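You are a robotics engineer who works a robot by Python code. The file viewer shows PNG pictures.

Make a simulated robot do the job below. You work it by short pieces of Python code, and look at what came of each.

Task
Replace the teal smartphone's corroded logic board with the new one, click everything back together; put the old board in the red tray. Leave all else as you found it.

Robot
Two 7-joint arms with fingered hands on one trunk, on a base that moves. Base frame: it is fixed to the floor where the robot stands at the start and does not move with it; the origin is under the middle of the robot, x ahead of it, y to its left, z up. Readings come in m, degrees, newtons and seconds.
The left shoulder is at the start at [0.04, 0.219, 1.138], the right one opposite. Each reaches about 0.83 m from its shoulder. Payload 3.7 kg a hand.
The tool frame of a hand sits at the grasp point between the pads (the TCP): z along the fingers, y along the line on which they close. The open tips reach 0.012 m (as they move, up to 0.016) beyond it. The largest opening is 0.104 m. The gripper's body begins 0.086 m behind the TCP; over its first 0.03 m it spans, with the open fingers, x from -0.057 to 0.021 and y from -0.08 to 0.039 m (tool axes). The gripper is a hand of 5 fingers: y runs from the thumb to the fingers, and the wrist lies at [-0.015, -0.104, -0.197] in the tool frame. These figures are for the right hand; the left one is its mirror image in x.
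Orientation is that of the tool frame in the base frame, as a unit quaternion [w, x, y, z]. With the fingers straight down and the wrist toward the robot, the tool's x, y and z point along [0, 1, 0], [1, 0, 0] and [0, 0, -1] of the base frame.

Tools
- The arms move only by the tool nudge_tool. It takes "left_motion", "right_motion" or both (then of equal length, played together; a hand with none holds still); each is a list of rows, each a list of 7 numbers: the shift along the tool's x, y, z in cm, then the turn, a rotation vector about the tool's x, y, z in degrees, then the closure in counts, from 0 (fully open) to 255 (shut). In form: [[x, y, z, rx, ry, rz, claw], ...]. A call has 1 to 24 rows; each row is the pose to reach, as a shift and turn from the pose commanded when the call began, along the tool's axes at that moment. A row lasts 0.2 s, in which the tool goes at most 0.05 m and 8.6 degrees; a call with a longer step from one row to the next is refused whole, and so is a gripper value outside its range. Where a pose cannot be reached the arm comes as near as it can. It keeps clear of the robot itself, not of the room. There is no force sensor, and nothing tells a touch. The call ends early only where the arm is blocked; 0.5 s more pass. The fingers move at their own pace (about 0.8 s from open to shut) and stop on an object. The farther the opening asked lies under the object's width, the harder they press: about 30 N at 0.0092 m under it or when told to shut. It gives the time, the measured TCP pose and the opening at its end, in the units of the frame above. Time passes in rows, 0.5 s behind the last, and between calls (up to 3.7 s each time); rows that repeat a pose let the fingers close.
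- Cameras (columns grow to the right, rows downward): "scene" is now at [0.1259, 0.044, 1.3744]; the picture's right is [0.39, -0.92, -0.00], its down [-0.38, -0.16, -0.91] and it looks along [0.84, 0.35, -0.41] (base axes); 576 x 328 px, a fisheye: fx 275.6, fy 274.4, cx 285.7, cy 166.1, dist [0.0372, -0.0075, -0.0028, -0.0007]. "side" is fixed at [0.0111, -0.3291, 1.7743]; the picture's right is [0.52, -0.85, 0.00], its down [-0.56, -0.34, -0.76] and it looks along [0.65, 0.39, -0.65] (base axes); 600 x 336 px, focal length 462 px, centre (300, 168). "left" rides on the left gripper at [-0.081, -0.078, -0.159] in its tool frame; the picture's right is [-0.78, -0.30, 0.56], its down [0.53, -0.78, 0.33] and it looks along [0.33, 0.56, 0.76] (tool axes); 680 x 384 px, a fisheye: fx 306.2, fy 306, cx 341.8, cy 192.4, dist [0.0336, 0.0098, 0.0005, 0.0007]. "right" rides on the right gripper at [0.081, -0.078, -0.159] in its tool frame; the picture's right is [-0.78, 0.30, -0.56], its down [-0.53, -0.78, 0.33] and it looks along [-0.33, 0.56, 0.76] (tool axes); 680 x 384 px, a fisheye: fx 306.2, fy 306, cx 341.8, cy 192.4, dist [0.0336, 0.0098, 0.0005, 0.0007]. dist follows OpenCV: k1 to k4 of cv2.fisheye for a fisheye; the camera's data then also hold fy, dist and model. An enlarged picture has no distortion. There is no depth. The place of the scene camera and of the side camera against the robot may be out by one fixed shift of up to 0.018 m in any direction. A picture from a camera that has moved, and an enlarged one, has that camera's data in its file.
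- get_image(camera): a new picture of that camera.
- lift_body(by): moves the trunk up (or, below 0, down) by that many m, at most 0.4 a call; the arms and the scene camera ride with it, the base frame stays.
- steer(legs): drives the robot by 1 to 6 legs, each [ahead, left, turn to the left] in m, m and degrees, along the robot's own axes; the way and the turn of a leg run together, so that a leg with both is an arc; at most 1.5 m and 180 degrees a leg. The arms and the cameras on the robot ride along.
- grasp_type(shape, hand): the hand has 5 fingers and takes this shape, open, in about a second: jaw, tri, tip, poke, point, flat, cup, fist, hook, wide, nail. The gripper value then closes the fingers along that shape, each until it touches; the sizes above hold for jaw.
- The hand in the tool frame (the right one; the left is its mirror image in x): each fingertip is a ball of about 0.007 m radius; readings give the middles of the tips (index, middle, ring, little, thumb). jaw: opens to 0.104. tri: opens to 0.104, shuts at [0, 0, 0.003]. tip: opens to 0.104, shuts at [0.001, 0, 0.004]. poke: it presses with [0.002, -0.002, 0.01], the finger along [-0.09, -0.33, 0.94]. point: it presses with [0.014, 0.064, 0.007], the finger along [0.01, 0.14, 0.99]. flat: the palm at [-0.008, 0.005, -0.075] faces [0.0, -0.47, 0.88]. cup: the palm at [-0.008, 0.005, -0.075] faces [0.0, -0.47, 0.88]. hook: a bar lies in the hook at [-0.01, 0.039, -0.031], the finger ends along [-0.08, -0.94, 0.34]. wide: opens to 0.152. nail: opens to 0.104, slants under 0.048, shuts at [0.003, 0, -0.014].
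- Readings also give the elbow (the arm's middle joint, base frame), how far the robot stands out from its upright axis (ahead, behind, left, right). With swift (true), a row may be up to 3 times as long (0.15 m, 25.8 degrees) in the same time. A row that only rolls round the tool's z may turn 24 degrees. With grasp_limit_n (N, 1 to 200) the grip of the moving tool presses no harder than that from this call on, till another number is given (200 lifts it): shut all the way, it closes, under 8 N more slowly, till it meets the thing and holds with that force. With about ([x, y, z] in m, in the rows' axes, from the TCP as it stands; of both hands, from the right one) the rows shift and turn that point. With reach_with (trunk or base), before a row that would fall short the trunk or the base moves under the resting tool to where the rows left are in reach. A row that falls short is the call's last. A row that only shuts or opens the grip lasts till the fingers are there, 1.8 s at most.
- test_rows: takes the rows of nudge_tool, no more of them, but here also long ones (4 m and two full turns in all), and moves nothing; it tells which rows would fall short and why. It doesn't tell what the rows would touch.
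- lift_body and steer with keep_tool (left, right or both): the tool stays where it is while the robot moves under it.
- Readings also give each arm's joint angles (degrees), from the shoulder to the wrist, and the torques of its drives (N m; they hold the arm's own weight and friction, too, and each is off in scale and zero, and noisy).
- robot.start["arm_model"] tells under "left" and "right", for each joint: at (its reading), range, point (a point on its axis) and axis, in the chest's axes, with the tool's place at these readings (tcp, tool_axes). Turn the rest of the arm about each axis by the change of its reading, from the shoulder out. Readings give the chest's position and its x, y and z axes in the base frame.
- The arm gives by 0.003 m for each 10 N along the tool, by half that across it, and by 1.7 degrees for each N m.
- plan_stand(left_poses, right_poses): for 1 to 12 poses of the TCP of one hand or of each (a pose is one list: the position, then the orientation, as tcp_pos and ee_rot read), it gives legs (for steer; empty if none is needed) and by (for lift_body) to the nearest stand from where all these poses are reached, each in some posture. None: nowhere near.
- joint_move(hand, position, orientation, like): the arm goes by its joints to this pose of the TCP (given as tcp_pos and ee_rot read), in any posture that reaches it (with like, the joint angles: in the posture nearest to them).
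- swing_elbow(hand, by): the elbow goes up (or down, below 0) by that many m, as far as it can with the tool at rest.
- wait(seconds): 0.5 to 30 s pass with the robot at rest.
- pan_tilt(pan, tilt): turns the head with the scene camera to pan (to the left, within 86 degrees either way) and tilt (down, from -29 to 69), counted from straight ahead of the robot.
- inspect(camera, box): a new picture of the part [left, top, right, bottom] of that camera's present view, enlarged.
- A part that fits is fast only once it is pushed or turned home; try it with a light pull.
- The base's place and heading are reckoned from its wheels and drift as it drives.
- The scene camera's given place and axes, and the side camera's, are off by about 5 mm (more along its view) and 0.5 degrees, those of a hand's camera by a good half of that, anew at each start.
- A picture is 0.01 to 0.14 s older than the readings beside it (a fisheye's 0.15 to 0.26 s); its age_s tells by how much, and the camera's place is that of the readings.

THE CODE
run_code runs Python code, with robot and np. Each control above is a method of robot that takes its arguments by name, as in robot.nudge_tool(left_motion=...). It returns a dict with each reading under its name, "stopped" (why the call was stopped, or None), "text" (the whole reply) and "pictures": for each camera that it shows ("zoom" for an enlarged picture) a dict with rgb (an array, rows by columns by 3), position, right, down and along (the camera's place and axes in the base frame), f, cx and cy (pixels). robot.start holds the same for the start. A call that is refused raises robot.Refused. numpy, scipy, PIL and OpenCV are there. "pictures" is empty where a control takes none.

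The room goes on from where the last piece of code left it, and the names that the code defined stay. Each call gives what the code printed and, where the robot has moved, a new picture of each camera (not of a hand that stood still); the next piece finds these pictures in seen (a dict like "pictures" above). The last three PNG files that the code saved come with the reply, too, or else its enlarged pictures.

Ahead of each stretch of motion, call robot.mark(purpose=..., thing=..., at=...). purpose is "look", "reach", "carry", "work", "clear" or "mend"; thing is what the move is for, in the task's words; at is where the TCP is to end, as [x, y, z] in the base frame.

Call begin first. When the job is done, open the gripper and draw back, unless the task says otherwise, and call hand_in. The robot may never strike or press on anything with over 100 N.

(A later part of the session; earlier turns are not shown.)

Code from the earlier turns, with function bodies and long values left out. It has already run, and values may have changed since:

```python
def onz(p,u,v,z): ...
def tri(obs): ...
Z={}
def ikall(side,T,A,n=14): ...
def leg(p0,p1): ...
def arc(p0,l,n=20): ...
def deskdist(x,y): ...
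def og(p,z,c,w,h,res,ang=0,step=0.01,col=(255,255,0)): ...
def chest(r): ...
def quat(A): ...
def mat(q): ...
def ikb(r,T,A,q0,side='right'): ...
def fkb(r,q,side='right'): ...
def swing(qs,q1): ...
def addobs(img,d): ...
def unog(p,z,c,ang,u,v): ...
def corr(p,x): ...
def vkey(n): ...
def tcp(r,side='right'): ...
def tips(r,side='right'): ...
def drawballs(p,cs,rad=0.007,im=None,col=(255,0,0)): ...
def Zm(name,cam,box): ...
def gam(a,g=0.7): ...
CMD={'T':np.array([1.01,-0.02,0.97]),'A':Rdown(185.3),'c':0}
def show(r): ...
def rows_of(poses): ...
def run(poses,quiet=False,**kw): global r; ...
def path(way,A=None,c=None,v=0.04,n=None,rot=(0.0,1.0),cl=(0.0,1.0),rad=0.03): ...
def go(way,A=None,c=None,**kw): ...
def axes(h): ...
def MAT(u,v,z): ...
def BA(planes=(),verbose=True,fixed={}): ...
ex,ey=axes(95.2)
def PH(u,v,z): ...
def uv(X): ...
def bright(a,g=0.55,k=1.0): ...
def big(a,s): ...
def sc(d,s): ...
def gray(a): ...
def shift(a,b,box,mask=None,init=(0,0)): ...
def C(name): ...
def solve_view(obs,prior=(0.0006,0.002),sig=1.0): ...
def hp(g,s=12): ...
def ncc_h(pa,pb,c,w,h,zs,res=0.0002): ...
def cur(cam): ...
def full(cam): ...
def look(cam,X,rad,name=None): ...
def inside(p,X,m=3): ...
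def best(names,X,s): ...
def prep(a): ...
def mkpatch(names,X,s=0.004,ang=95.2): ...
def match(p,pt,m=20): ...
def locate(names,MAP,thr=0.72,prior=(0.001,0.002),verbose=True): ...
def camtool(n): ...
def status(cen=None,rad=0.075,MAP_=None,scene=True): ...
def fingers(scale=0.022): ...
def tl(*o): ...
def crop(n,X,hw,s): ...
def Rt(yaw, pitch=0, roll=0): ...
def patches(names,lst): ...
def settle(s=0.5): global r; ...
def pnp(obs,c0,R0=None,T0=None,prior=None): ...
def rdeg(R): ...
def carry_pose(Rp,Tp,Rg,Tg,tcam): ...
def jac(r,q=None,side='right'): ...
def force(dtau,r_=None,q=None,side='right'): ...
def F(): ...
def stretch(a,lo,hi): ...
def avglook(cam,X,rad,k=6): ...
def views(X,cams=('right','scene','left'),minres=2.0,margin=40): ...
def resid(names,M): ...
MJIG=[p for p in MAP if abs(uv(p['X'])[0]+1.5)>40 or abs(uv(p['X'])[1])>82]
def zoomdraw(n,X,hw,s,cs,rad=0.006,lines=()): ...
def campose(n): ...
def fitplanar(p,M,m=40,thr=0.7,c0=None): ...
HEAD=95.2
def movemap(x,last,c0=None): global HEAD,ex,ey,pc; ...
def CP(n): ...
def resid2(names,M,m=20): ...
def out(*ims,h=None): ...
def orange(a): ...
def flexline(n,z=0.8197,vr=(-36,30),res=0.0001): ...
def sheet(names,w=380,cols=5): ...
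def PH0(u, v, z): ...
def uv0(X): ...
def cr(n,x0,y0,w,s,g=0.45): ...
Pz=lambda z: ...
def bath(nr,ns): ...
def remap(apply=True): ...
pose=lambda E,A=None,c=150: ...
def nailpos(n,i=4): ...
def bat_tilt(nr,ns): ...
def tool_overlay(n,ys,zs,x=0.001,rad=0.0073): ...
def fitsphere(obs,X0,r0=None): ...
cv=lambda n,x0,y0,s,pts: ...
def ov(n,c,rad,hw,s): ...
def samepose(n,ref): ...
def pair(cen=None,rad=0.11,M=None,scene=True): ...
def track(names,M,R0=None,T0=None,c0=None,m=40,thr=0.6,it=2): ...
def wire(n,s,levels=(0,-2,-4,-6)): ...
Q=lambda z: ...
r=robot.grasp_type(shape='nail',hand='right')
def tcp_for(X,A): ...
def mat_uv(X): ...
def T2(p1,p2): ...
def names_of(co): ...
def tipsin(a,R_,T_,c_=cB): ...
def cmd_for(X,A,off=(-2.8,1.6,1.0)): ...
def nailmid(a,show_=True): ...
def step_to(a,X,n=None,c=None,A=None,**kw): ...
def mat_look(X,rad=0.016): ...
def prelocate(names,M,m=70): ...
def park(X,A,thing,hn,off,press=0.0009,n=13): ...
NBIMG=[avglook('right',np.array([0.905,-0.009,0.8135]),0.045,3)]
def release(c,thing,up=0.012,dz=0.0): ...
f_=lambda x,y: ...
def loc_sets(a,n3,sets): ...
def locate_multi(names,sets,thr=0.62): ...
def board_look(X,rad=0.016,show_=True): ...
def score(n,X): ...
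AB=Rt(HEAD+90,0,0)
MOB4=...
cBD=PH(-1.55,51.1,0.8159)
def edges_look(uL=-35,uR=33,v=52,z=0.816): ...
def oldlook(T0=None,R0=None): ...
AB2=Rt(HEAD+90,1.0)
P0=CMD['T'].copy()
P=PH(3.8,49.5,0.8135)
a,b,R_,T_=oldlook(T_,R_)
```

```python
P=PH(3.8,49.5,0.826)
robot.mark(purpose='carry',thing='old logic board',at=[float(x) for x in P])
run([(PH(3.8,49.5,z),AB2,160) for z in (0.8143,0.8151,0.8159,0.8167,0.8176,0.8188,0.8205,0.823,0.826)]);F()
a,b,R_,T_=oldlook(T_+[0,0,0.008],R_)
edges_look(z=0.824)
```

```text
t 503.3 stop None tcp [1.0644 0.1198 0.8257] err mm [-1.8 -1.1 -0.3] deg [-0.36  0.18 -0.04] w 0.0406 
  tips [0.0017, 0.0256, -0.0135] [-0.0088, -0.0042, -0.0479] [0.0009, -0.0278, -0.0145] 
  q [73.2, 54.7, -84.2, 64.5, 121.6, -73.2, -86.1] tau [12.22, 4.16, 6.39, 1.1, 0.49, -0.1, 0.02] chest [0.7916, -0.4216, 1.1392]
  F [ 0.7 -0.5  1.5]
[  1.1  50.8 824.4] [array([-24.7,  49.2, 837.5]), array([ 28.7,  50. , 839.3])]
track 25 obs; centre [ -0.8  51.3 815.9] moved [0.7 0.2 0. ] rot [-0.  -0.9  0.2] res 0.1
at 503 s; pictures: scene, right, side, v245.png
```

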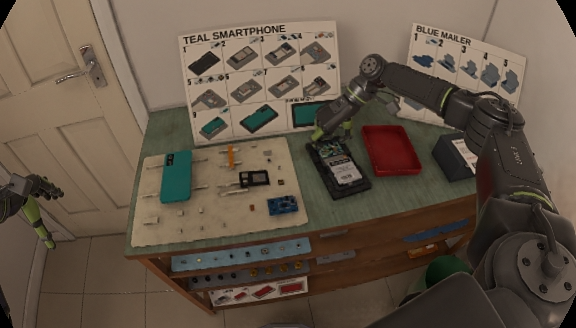

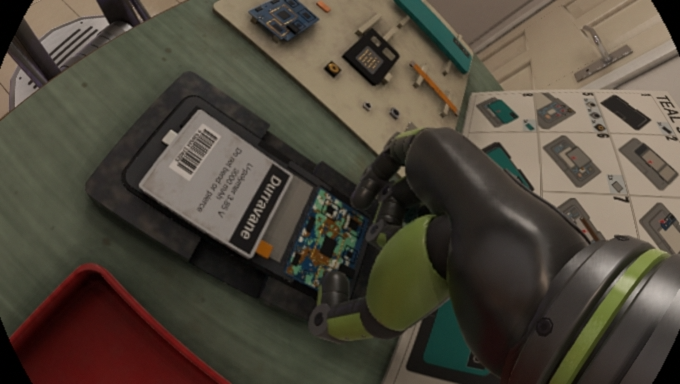

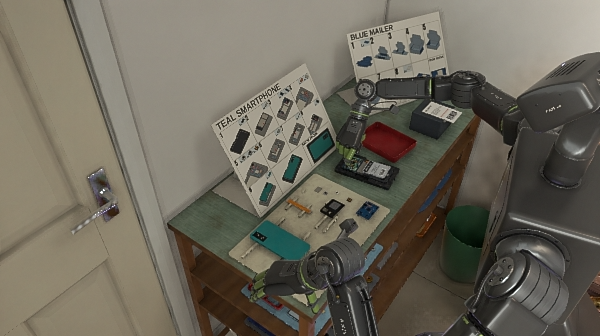

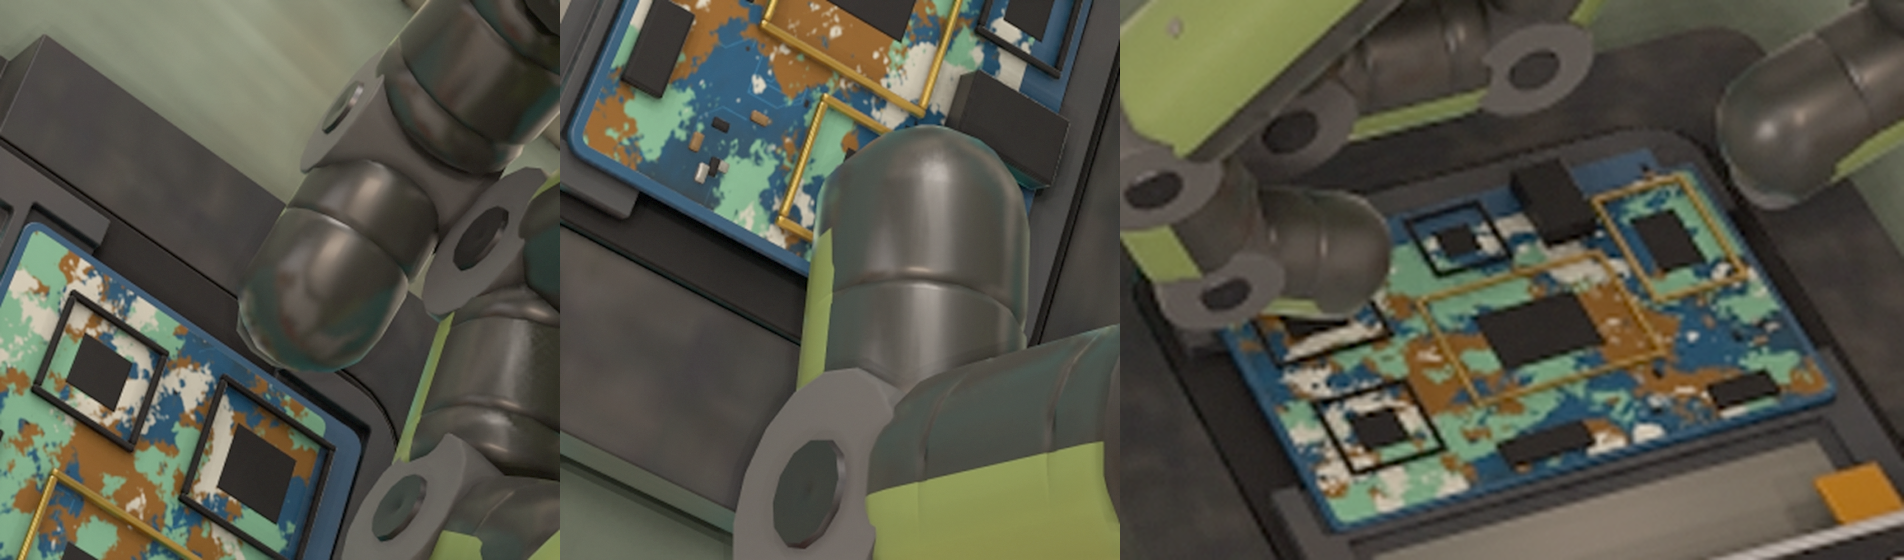

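```python
a,b,R_,T_=oldlook(cBD+[0.0005,0,0.001],None)
c_=look('side',PH(0,30,0.82),0.085);locate([c_],MJIG,0.55)
R_,T_=track([a,b,c_],MOB4,R_,T_,cBD)
n3=avglook('right',PH(-2,50,0.816),0.045);n1=avglook('scene',PH(-2,50,0.816),0.045)
out(gam(Z[n3]['rgb']),gam(Z[n1]['rgb']),h=900)
```

```text
[  1.1  50.8 824.4] [array([-24.7,  49.2, 837.5]), array([ 28.7,  50. , 839.4])]
track 47 obs; centre [ -0.3  50.9 816.9] moved [ 1.2 -0.2  1. ] rot [-0.1 -1.   0. ] res 0.2
locate side 4 patches; offset [  0.11  -0.05   0.16  -1.35  -0.12 -16.98] median res 0.82
track 48 obs; centre [ -0.3  50.9 816.9] moved [ 1.2 -0.2  1. ] rot [-0.1 -1.   0. ] res 0.2
at 503 s; pictures: v246.png
```

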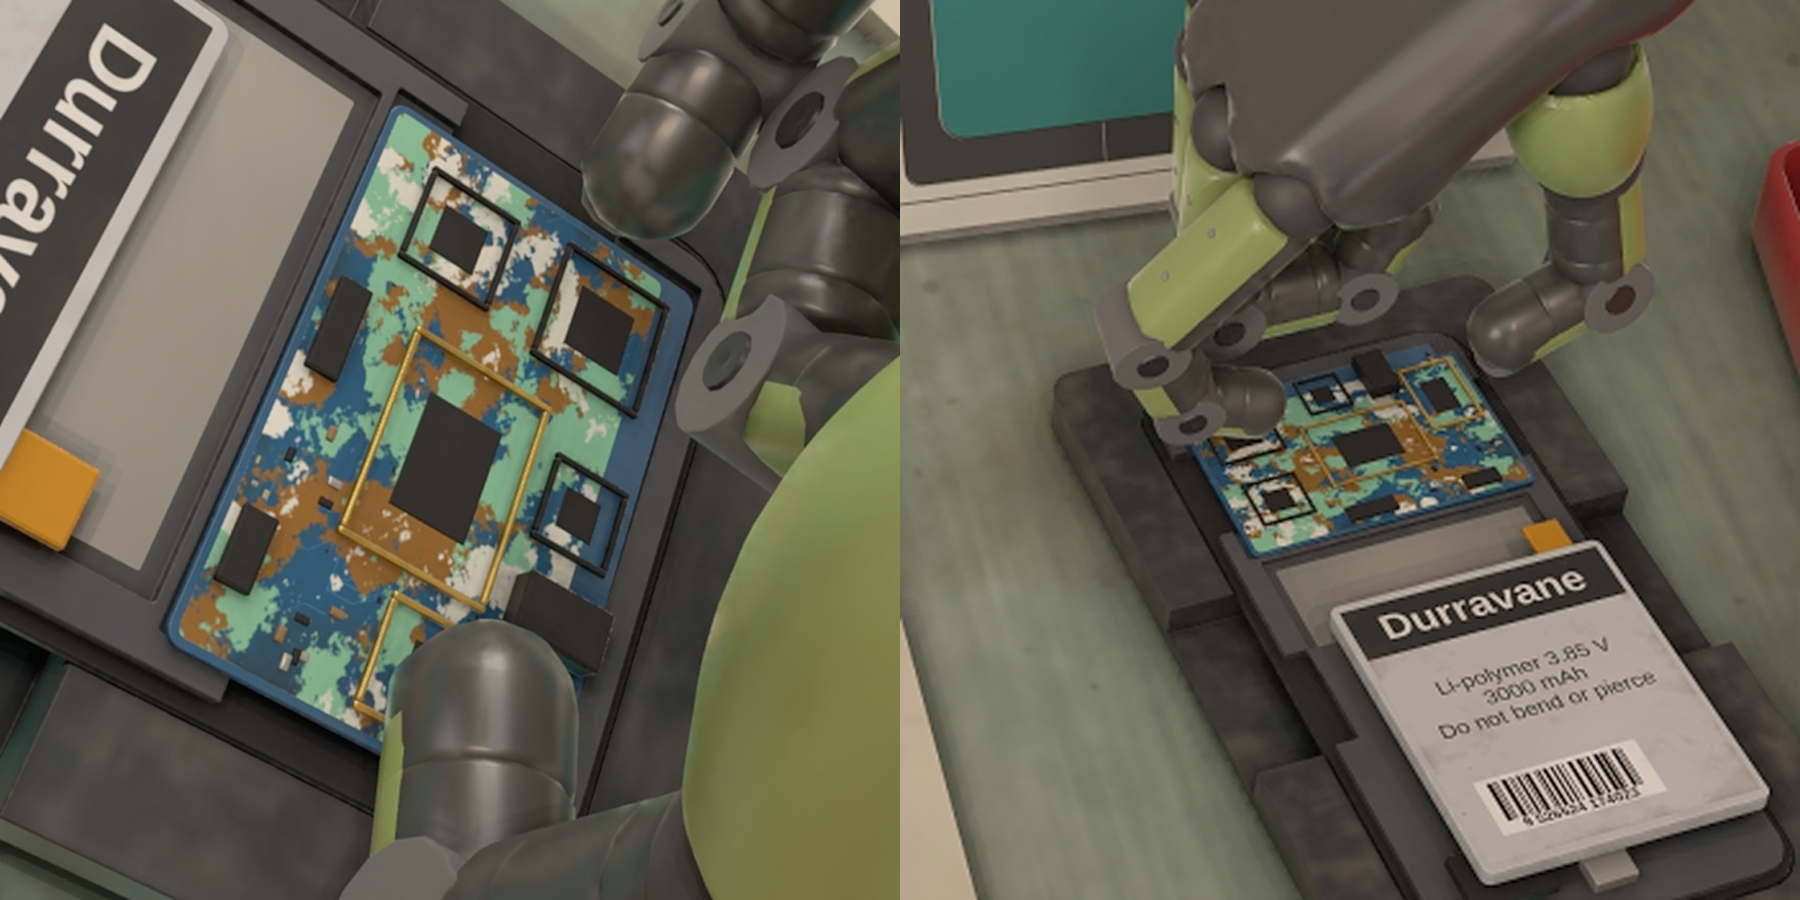

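```python
locate([a,n3],MJIG,0.62,verbose=False)
X=PH(12.4,67,0.8208)
n5=avglook('scene',X,0.03);n6=avglook('right',X,0.02)
out(gam(og(C(n5),0.8208,X,0.024,0.024,0.00004,HEAD,0.002)),gam(og(C(n6),0.8208,X,0.024,0.024,0.00004,HEAD,0.002)),gam(og(C(n5),0.8171,X,0.024,0.024,0.00004,HEAD,0.002)))
Pt=cmd_for(PH(12.4,67,0.8183),AB)
print(robot.test_rows(right_motion=rows_of([(Pt+[0,0,0.01],AB,228),(Pt,AB,228),(Pt+[0,0,0.06],AB,228)]))['text'])
```

```text
every row is in reach
right fingertips at the last pose, as now bent (base frame): [[1.048, 0.136, 0.883], [1.077, 0.149, 0.917], [1.08, 0.165, 0.925], [1.08, 0.176, 0.932], [1.102, 0.14, 0.884]]
at 503 s; pictures: scene, side, v247.png
```

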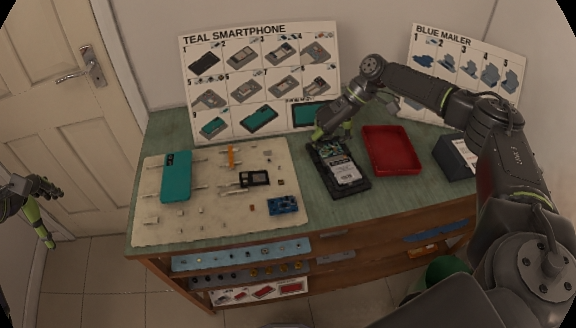

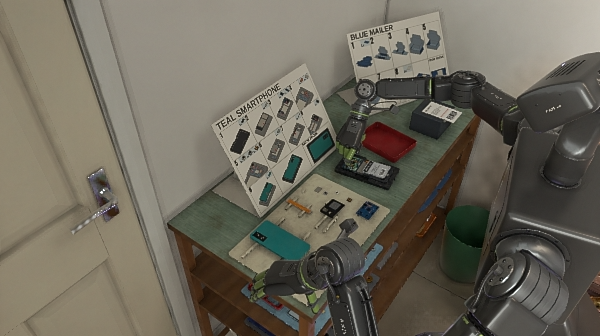

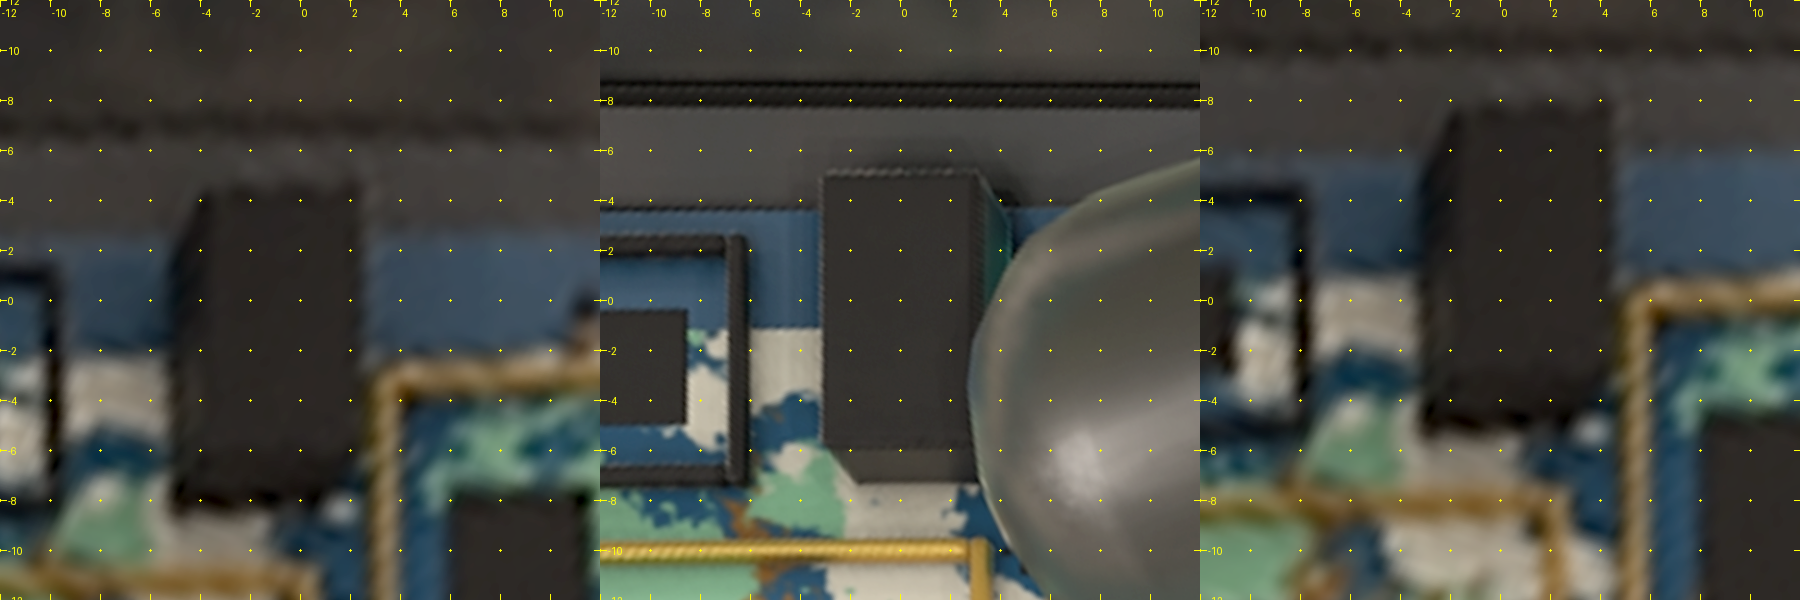

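```python
XE=PH(12.1,66.5,0.8171)
P=cmd_for(XE+[0,0,0.008],AB,(-3.0,1.4,1.0))
robot.mark(purpose='mend',thing='old logic board',at=[float(x) for x in P])
go([CMD['T']*0.5+P*0.5+[0,0,0.006],P+[0,0,0.004],P],AB,233,n=7,cl=(0,0.7),grasp_limit_n=3.5)
a=look('right',PH(0,30,0.82),0.10);n3=look('right',PH(-2,50,0.816),0.042);locate([a,n3],MJIG,0.62)
b=look('scene',PH(0,30,0.82),0.085);locate([b],MJIG,0.6,verbose=False)
R2,T2=track([a,b],MOB4,R_,T_,cBD)
nailmid(a)
n4=look('right',XE,0.016);n2=look('scene',XE,0.03);out(gam(Z[n4]['rgb']),big(gam(Z[n2]['rgb'])[188:388,188:388],4),h=800)
```

```text
t 505.2 stop None tcp [1.0736 0.1387 0.8151] err mm [-1.5 -0.8 -1. ] deg [-0.17  0.16 -0.12] w 0.01 
  tips [0.003, 0.0106, -0.0142] [-0.0088, -0.0042, -0.0479] [0.0022, -0.0131, -0.0162] 
  q [72.2, 50.4, -82.9, 54.3, 122.8, -76.3, -91.6] tau [12.43, 4.35, 5.64, 1.3, 0.51, -0.03, 0.0] chest [0.7916, -0.4215, 1.1392]
locate right 30 patches; offset [ 2.35 -0.77 -0.52  0.4   0.41 -0.57] median res 0.53
track 51 obs; centre [ -0.3  50.9 816.8] moved [ 1.2 -0.2  0.9] rot [-0.1 -0.9  0.1] res 0.2
nail mid [ 12.4  67.1 824. ] h 8.1 rot [-0.11  0.18  0.07]
at 505 s; pictures: scene, right, side, v248.png
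```

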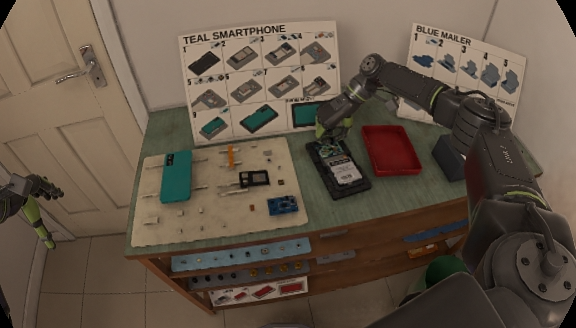

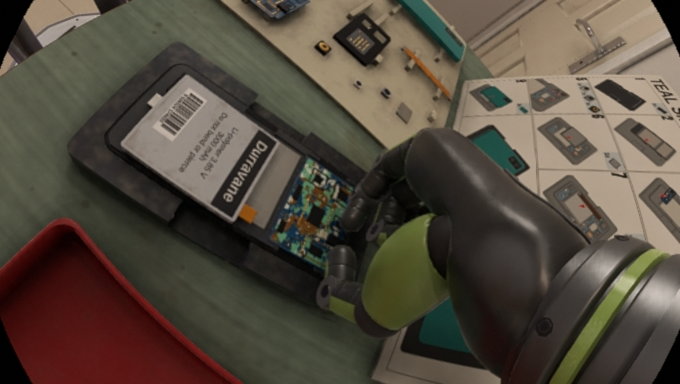

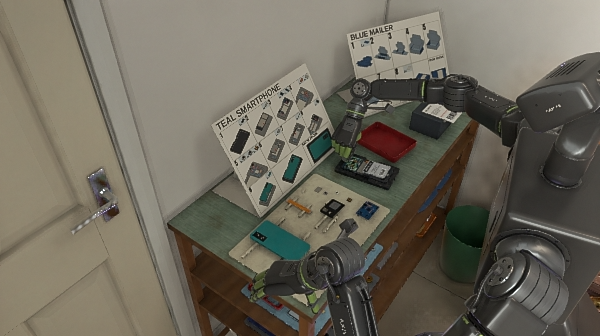

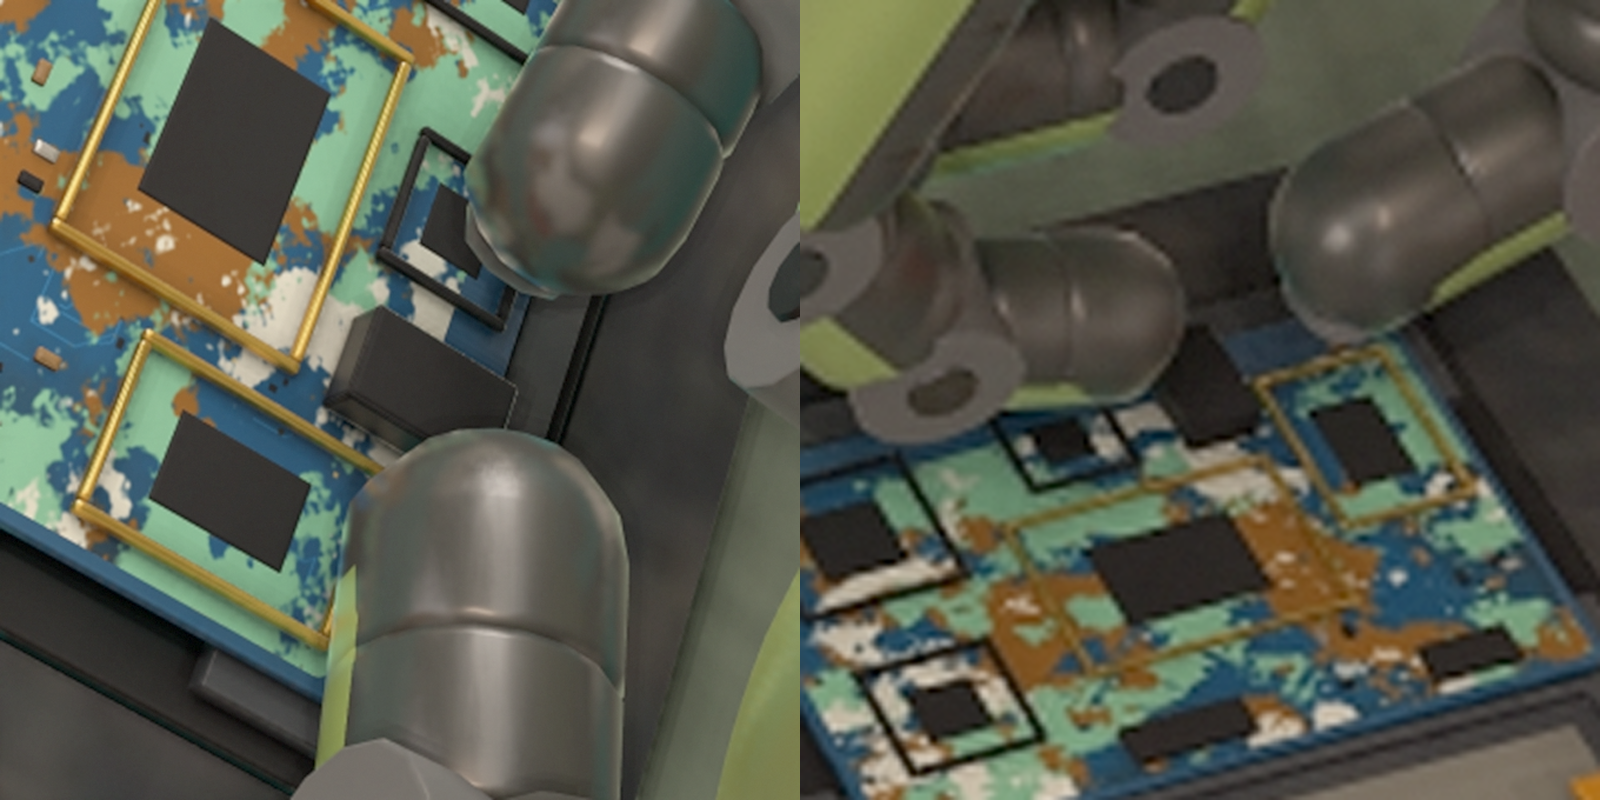

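```python
X=PH(12.1,66.8,0.8181)
robot.mark(purpose='mend',thing='old logic board',at=[float(x) for x in CMD['T']+X-nailmid(a,False)])
P=CMD['T']+X-nailmid(a,False)
run(path([P],n=3)+[(P,AB,233),(P,AB,245),(P,AB,255),(P,AB,255)],grasp_limit_n=3);F()
a=look('right',PH(0,30,0.82),0.10);n3=look('right',PH(-2,50,0.816),0.042);locate([a,n3],MJIG,0.62)
b=look('scene',PH(0,30,0.82),0.085);locate([b],MJIG,0.6,verbose=False)
R2,T2=track([a,b],MOB4,R_,T_,cBD)
nailmid(a)
n4=look('right',XE,0.016);n2=look('scene',XE,0.03);out(gam(Z[n4]['rgb']),big(gam(Z[n2]['rgb'])[188:388,188:388],4),h=800)
```

```text
t 507.8 stop None tcp [1.0739 0.1386 0.8084] err mm [-1.  -0.6 -1.8] deg [-0.17  0.16 -0.12] w 0.004 
  tips [0.0039, 0.008, -0.0132] [-0.0081, -0.0035, -0.0523] [0.0032, -0.0101, -0.0153] 
  q [71.4, 50.2, -82.7, 53.9, 122.8, -75.8, -92.2] tau [12.38, 4.04, 5.51, 0.97, 0.48, -0.09, -0.01] chest [0.7916, -0.4216, 1.1392]
  F [ 0.3 -0.5  0.4]
locate right 29 patches; offset [ 1.5  -0.83  1.42 -0.19 -0.31 -0.97] median res 0.51
track 45 obs; centre [  0.1  50.8 816.8] moved [ 1.6 -0.3  0.9] rot [-0.6 -1.   0. ] res 0.2
nail mid [ 12.2  66.1 817.1] h 1.2 rot [-0.1   0.16  0.05]
at 508 s; pictures: scene, right, side, v249.png
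```

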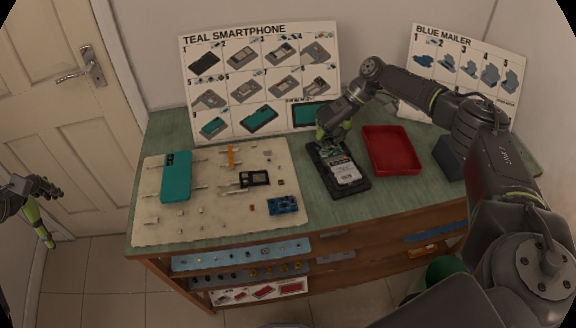

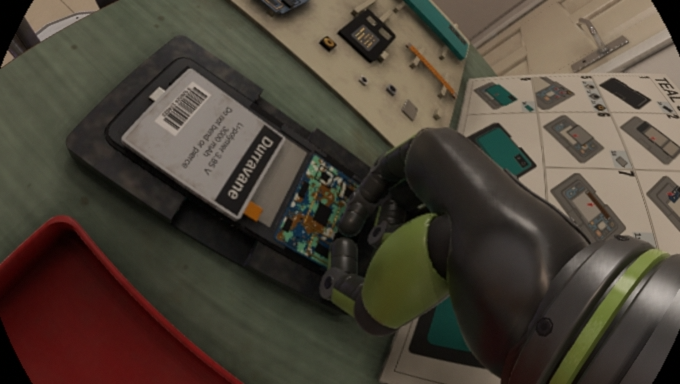

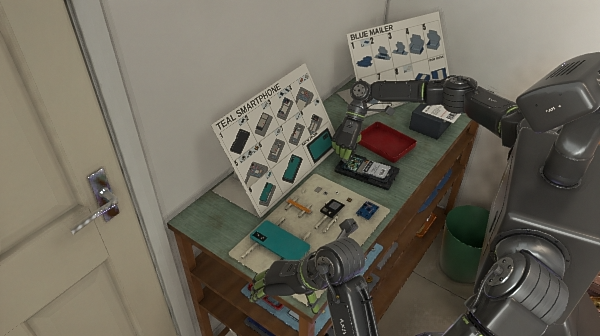

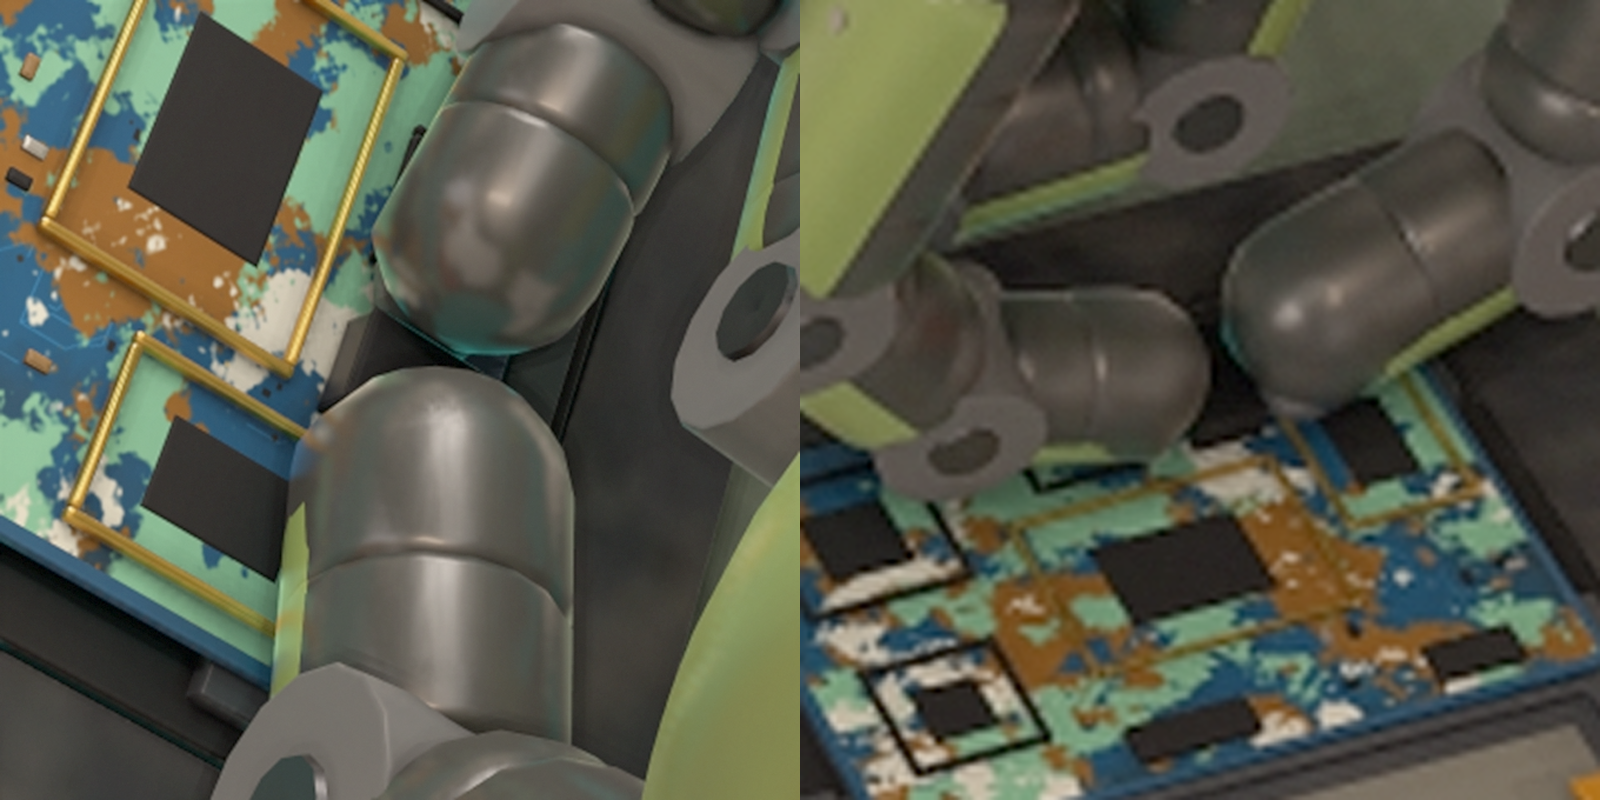

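```python
P0=CMD['T'].copy();P=P0+[0,0,0.016]
robot.mark(purpose='carry',thing='old logic board',at=[float(x) for x in P])
run([(P0+[0,0,z],AB,255) for z in (0.0015,0.0035,0.006,0.009,0.0125,0.016)]);F()
a=look('right',PH(0,30,0.82),0.10);locate([a],MJIG,0.62)
b=look('scene',PH(0,30,0.82),0.085);locate([b],MJIG,0.6,verbose=False)
n4=look('right',PH(0,55,0.825),0.05);n2=look('scene',PH(0,55,0.825),0.05);n1=look('side',PH(0,55,0.825),0.06);out(gam(Z[n4]['rgb']),gam(Z[n2]['rgb']),gam(Z[n1]['rgb']),h=640)
```

```text
t 509.3 stop None tcp [1.0737 0.1385 0.8258] err mm [-1.2 -0.7 -0.4] deg [-0.    0.16 -0.12] w 0.003 
  tips [0.0039, 0.008, -0.0132] [-0.0081, -0.0038, -0.0536] [0.0026, -0.0091, -0.0161] 
  q [72.9, 51.1, -82.1, 55.6, 122.2, -77.0, -90.4] tau [12.44, 4.14, 6.02, 0.9, 0.54, -0.16, -0.03] chest [0.7916, -0.4216, 1.1392]
  F [ 0.5 -0.7  1.4]
locate right 31 patches; offset [-0.01  0.96  4.1   1.32  1.06 -1.95] median res 0.53
scaled by 0.7927
at 509 s; pictures: scene, right, side, v250.png
```

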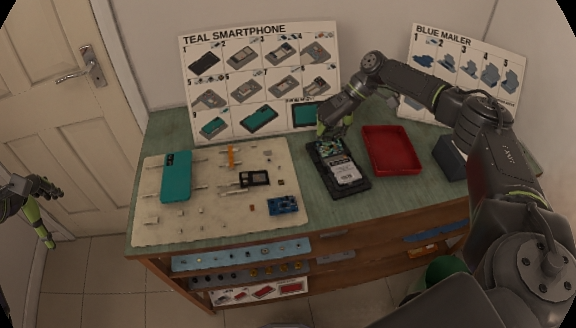

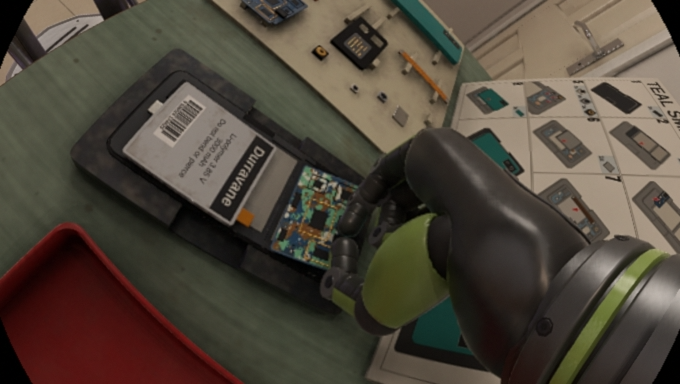

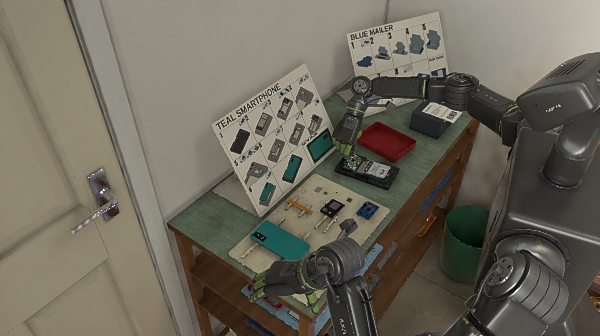

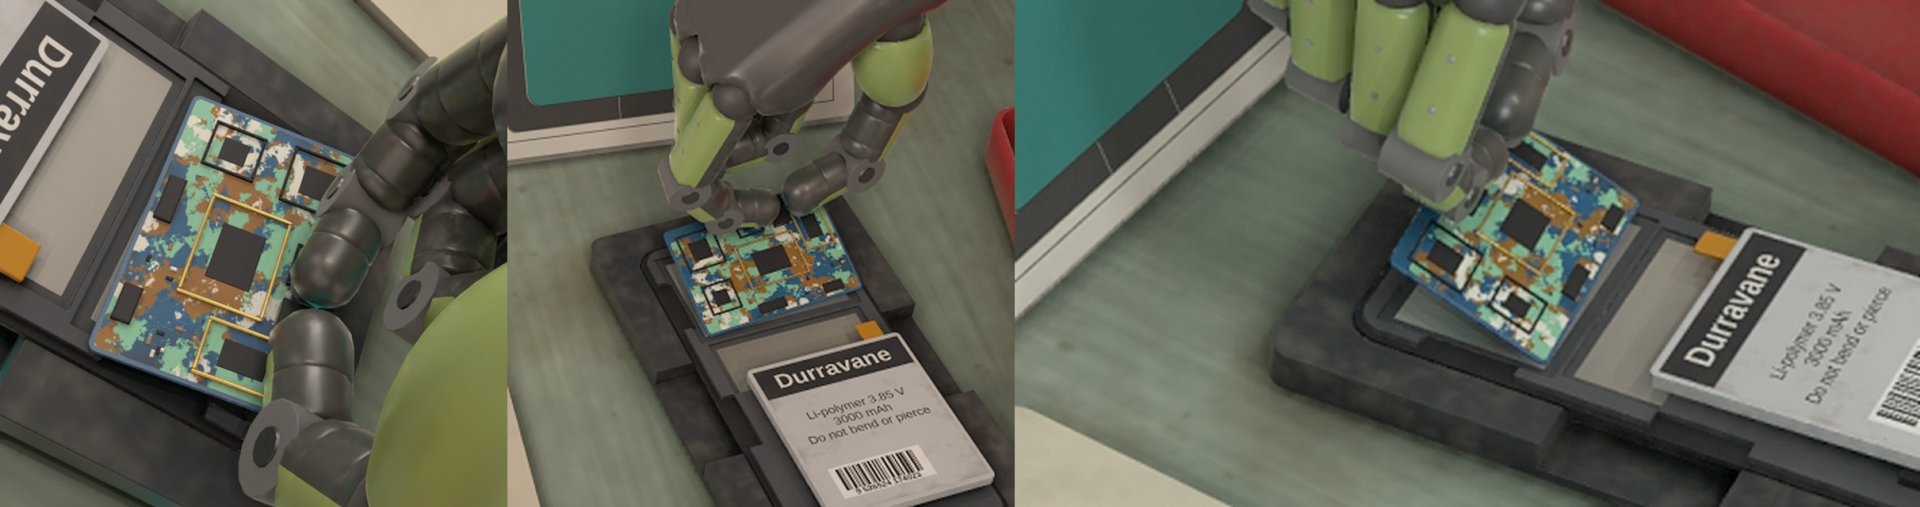

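```python
P0=CMD['T'].copy();P=P0+[0,0,0.03]-ey*0.004
robot.mark(purpose='carry',thing='old logic board',at=[float(x) for x in P])
go([P],n=8);F()
b=look('scene',PH(0,30,0.82),0.085);locate([b],MJIG,0.6,verbose=False)
n4=look('right',PH(0,55,0.85),0.05);n2=look('scene',PH(0,55,0.845),0.05);n1=look('side',PH(0,55,0.845),0.06);out(gam(Z[n4]['rgb']),gam(Z[n2]['rgb']),gam(Z[n1]['rgb']),h=640)
```

```text
t 511.4 stop None tcp [1.074  0.135  0.8545] err mm [-1.1 -0.2 -1.7] deg [-0.    0.16 -0.12] w 0.0022 
  tips [0.0044, 0.007, -0.0133] [-0.0075, -0.0034, -0.0533] [0.0017, -0.0089, -0.0153] 
  q [77.7, 53.5, -85.0, 59.6, 123.8, -78.0, -87.3] tau [12.22, 3.32, 6.29, 0.9, 0.53, 0.08, 0.05] chest [0.7917, -0.4221, 1.1363]
  F [0.  0.2 0.9]
scaled by 0.7927
at 511 s; pictures: scene, right, side, v251.png
```

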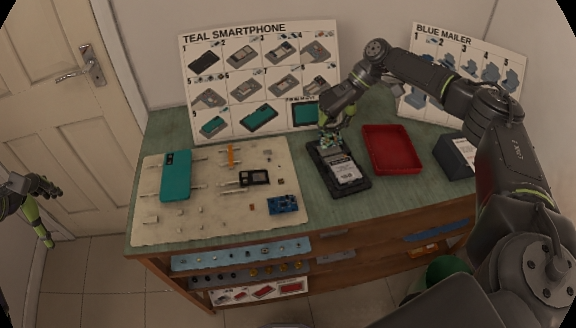

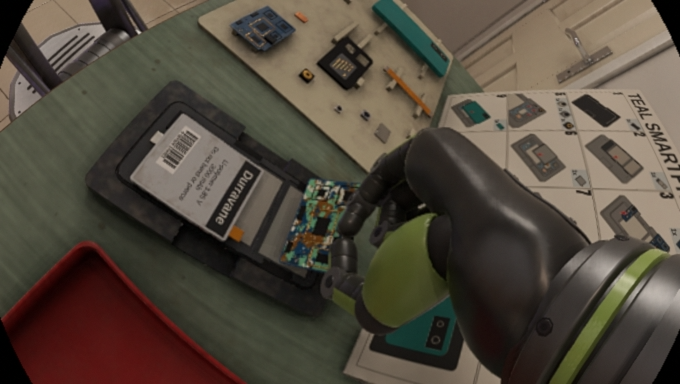

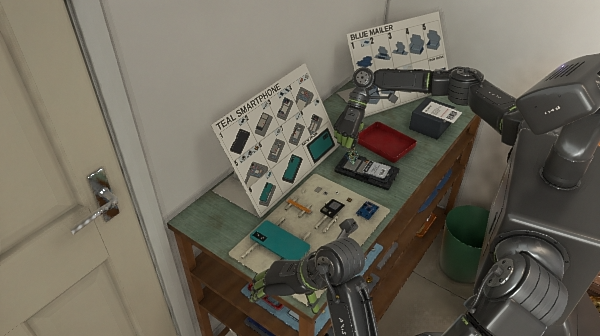

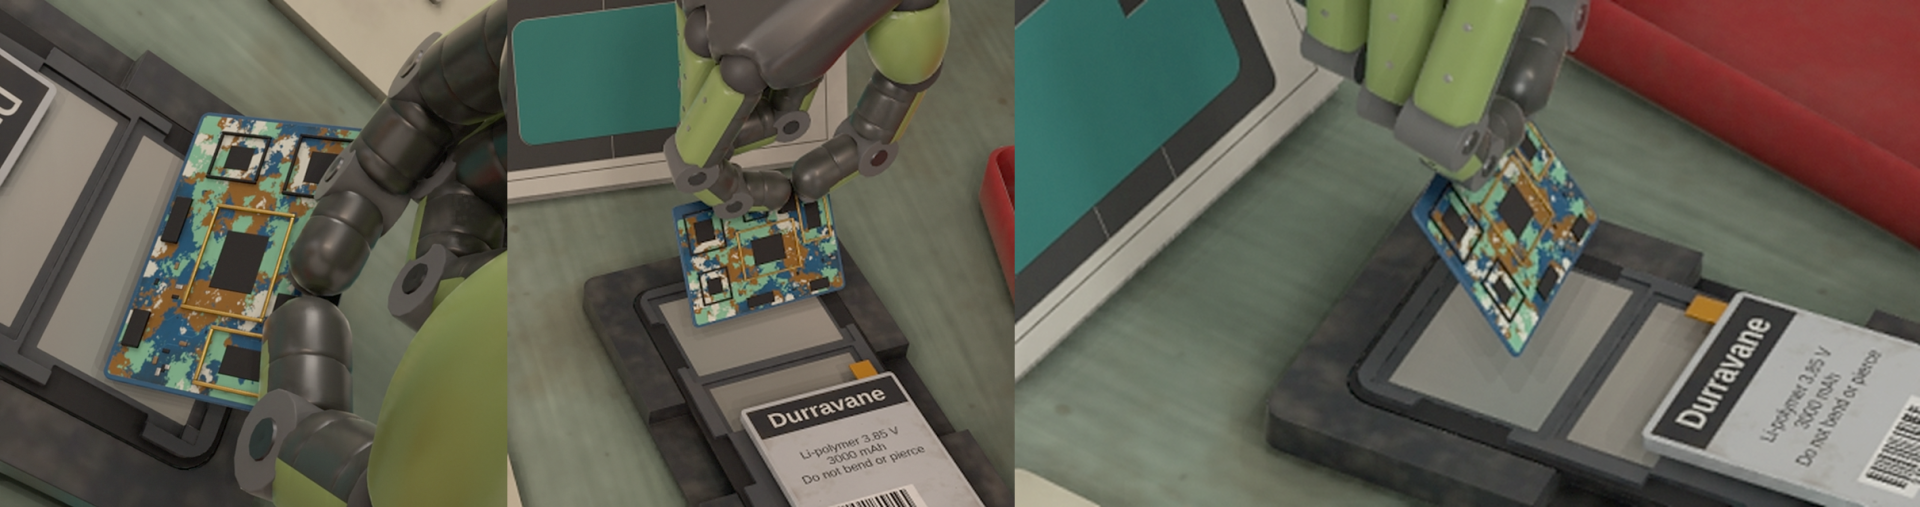

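```python
ps_=seen['scene'];pd_=seen['side']
for nm,(u,v) in dict(footL=(395,113),footR=(505,133)).items(): print(nm,onz(ps_,u,v,0.8))
print('topL',tri([(ps_,413,23),(pd_,346,33)]));print('topR',tri([(ps_,529,53),(pd_,439,11)]))
print(r['right_elbow'] if 'right_elbow' in r else [k for k in r if 'elbow' in k])
AT=Rt(140)
e1_,e2_=axes(140-90)
XT=np.array([1.2255,0.0806,0.8075])+e1_*0.013+e2_*0.016
PT_=cmd_for(XT,AT,(0,0,0));print(PT_)
print(robot.test_rows(right_motion=rows_of([(CMD['T']+[0.03,-0.01,0.02],AB,255),(PT_+[0,0,0.075],AT,255),(PT_,AT,255)]))['text'])
n=look('scene',[1.2255,0.0806,0.81],0.13);out(gam(og(Z[n],0.804,np.array([1.2255,0.0806,0.804]),0.24,0.24,0.0004,90,0.02)))
```

```text
footL [1.3267 0.2342 0.8   ]
footR [1.7288 0.0538 0.8   ]
topL (array([1.3752, 0.3176, 1.0836]), [11.3, 11.3])
topR (array([1.6784, 0.0948, 1.111 ]), [4.7, 4.7])
[1.2214, -0.1344, 1.0949]
[1.2464 0.0873 0.7995]
every row is in reach
right fingertips at the last pose, as now bent (base frame): [[1.237, 0.088, 0.812], [1.252, 0.091, 0.852], [1.265, 0.102, 0.858], [1.274, 0.11, 0.865], [1.25, 0.079, 0.813]]
at 511 s; pictures: scene, side, v252.png
```

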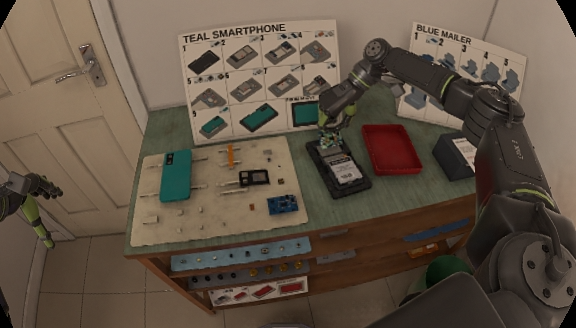

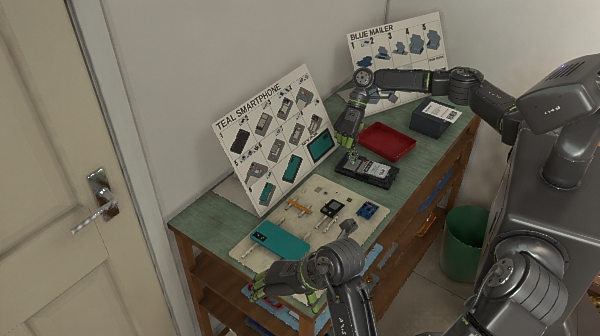

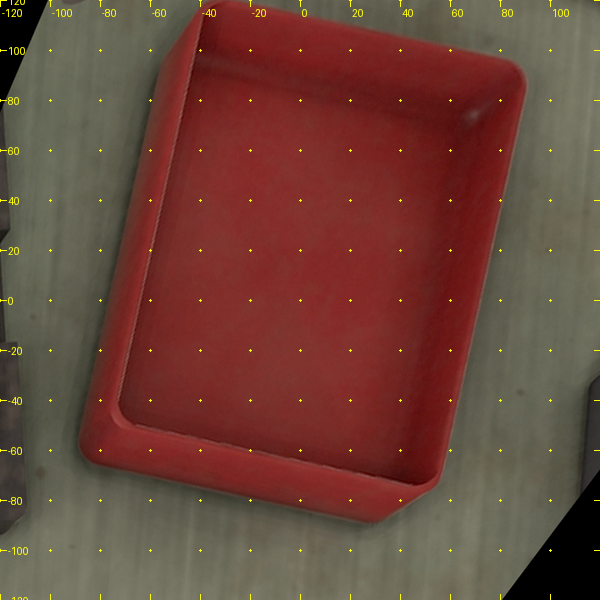

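```python
XT=np.array([1.236,0.088,0.8085]);PT_=cmd_for(XT,AT,(-2,2,0))
robot.mark(purpose='carry',thing='old logic board',at=[float(x) for x in PT_])
Pm=PT_-e2_*0.013+[0,0,0.038]
go([CMD['T']+[0.004,-0.002,0.026],np.r_[Pm[:2],0.882],Pm],AT,n=18,rad=0.03,rot=(0.05,0.9))
go([PT_-e2_*0.004+[0,0,0.016],PT_],n=7);F()
n4=look('right',XT,0.05);n2=look('scene',XT,0.06);n1=look('side',XT,0.07);out(gam(Z[n4]['rgb']),gam(Z[n2]['rgb']),gam(Z[n1]['rgb']),h=640)
```

```text
t 515.3 stop None tcp [1.2292 0.0788 0.836 ] err mm [-1.2 -0.1 -2.5] deg [-0.1   0.21 -0.1 ] w 0.0025 
  tips [0.0044, 0.008, -0.0149] [-0.0075, -0.0034, -0.0533] [0.0024, -0.0089, -0.0155] 
  q [67.7, 81.2, -83.2, 76.1, 124.9, -53.3, -64.5] tau [6.57, 7.14, 6.99, -0.02, 0.47, 0.14, -0.02] chest [0.7915, -0.4238, 1.1364]
t 517.0 stop None tcp [1.2377 0.0866 0.7995] err mm [-1.  -2.3 -1. ] deg [-0.1   0.21 -0.1 ] w 0.0024 
  tips [0.0044, 0.008, -0.0149] [-0.0075, -0.0034, -0.0533] [0.0021, -0.0092, -0.0147] 
  q [64.3, 76.9, -85.3, 68.7, 130.2, -50.9, -72.0] tau [6.66, 6.72, 6.33, -0.25, 0.35, 0.22, -0.06] chest [0.7919, -0.4229, 1.1404]
  F [ 1.1  0.4 -1.9]
scaled by 0.7927
at 517 s; pictures: scene, right, side, v253.png
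```

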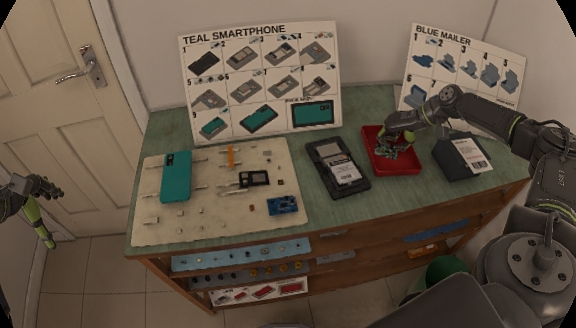

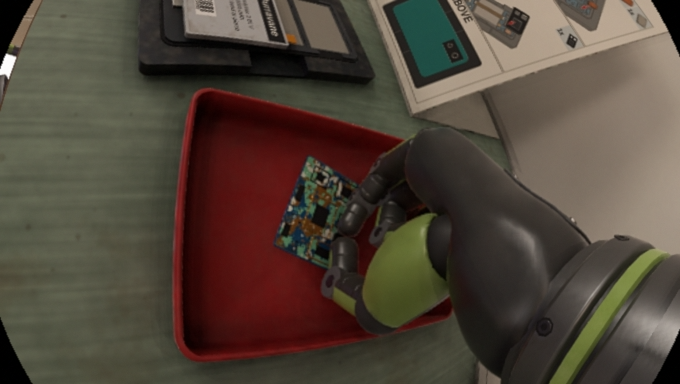

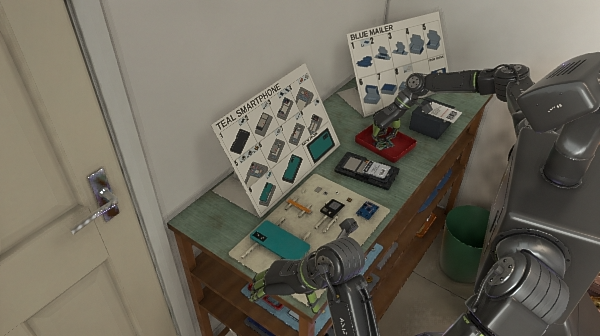

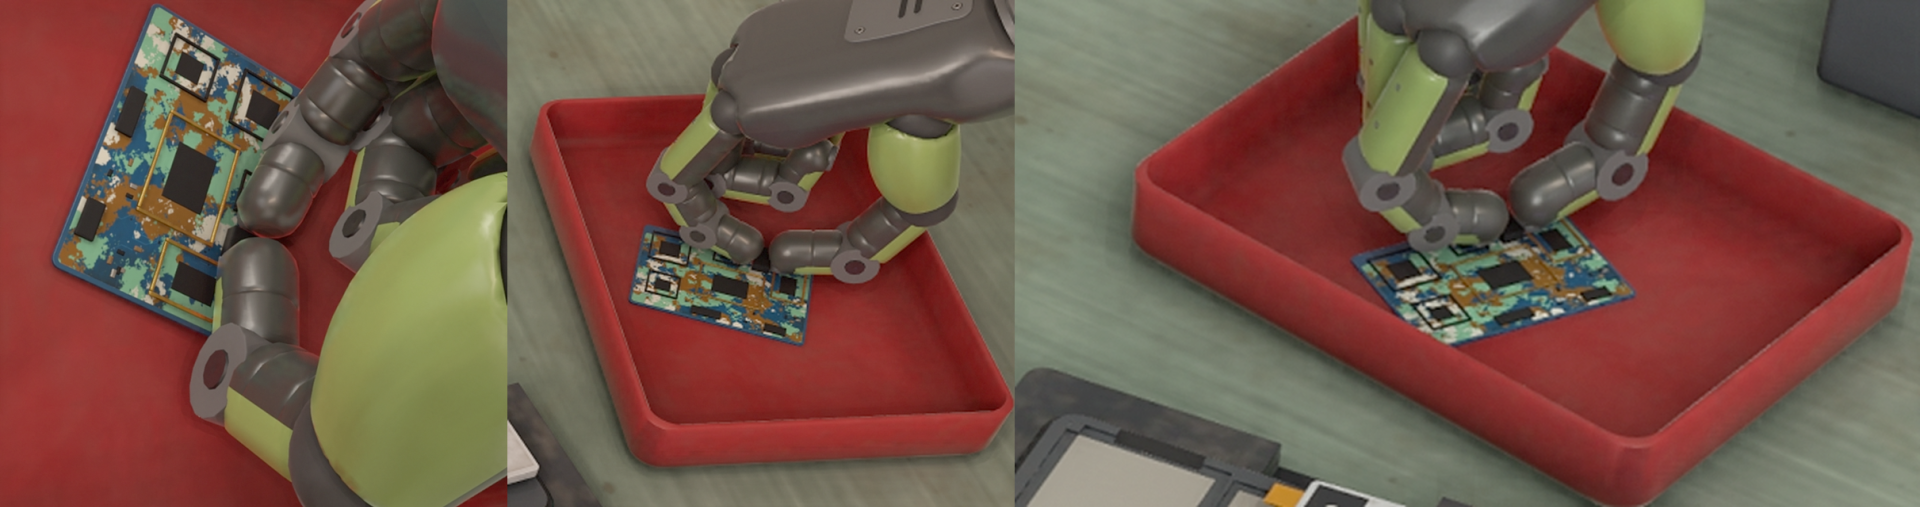

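```python
b=look('scene',PH(0,30,0.82),0.085);locate([b],MJIG,0.6)
n2=avglook('scene',PH(-1.5,51,0.815),0.05);EMPTYS=n2
XN=np.array([0.905,-0.009,0.8135])
n5=avglook('scene',XN,0.055);n6=avglook('side',XN,0.06)
out(gam(og(C(n2),0.8159,PH(-1.55,51.1,0.8159),0.084,0.064,0.0001,HEAD,0.005)),gam(og(C(n5),0.8135,XN,0.084,0.064,0.0001,85.3,0.005)))
out(gam(Z[n5]['rgb']),gam(Z[n6]['rgb']),h=800)
print(NBIMG)
```

```text
locate scene 26 patches; offset [-1.33 -0.51  1.83  0.99 -0.86  1.17] median res 0.66
scaled by 0.8618
['z865']
at 517 s; pictures: v254.png, v255.png
```

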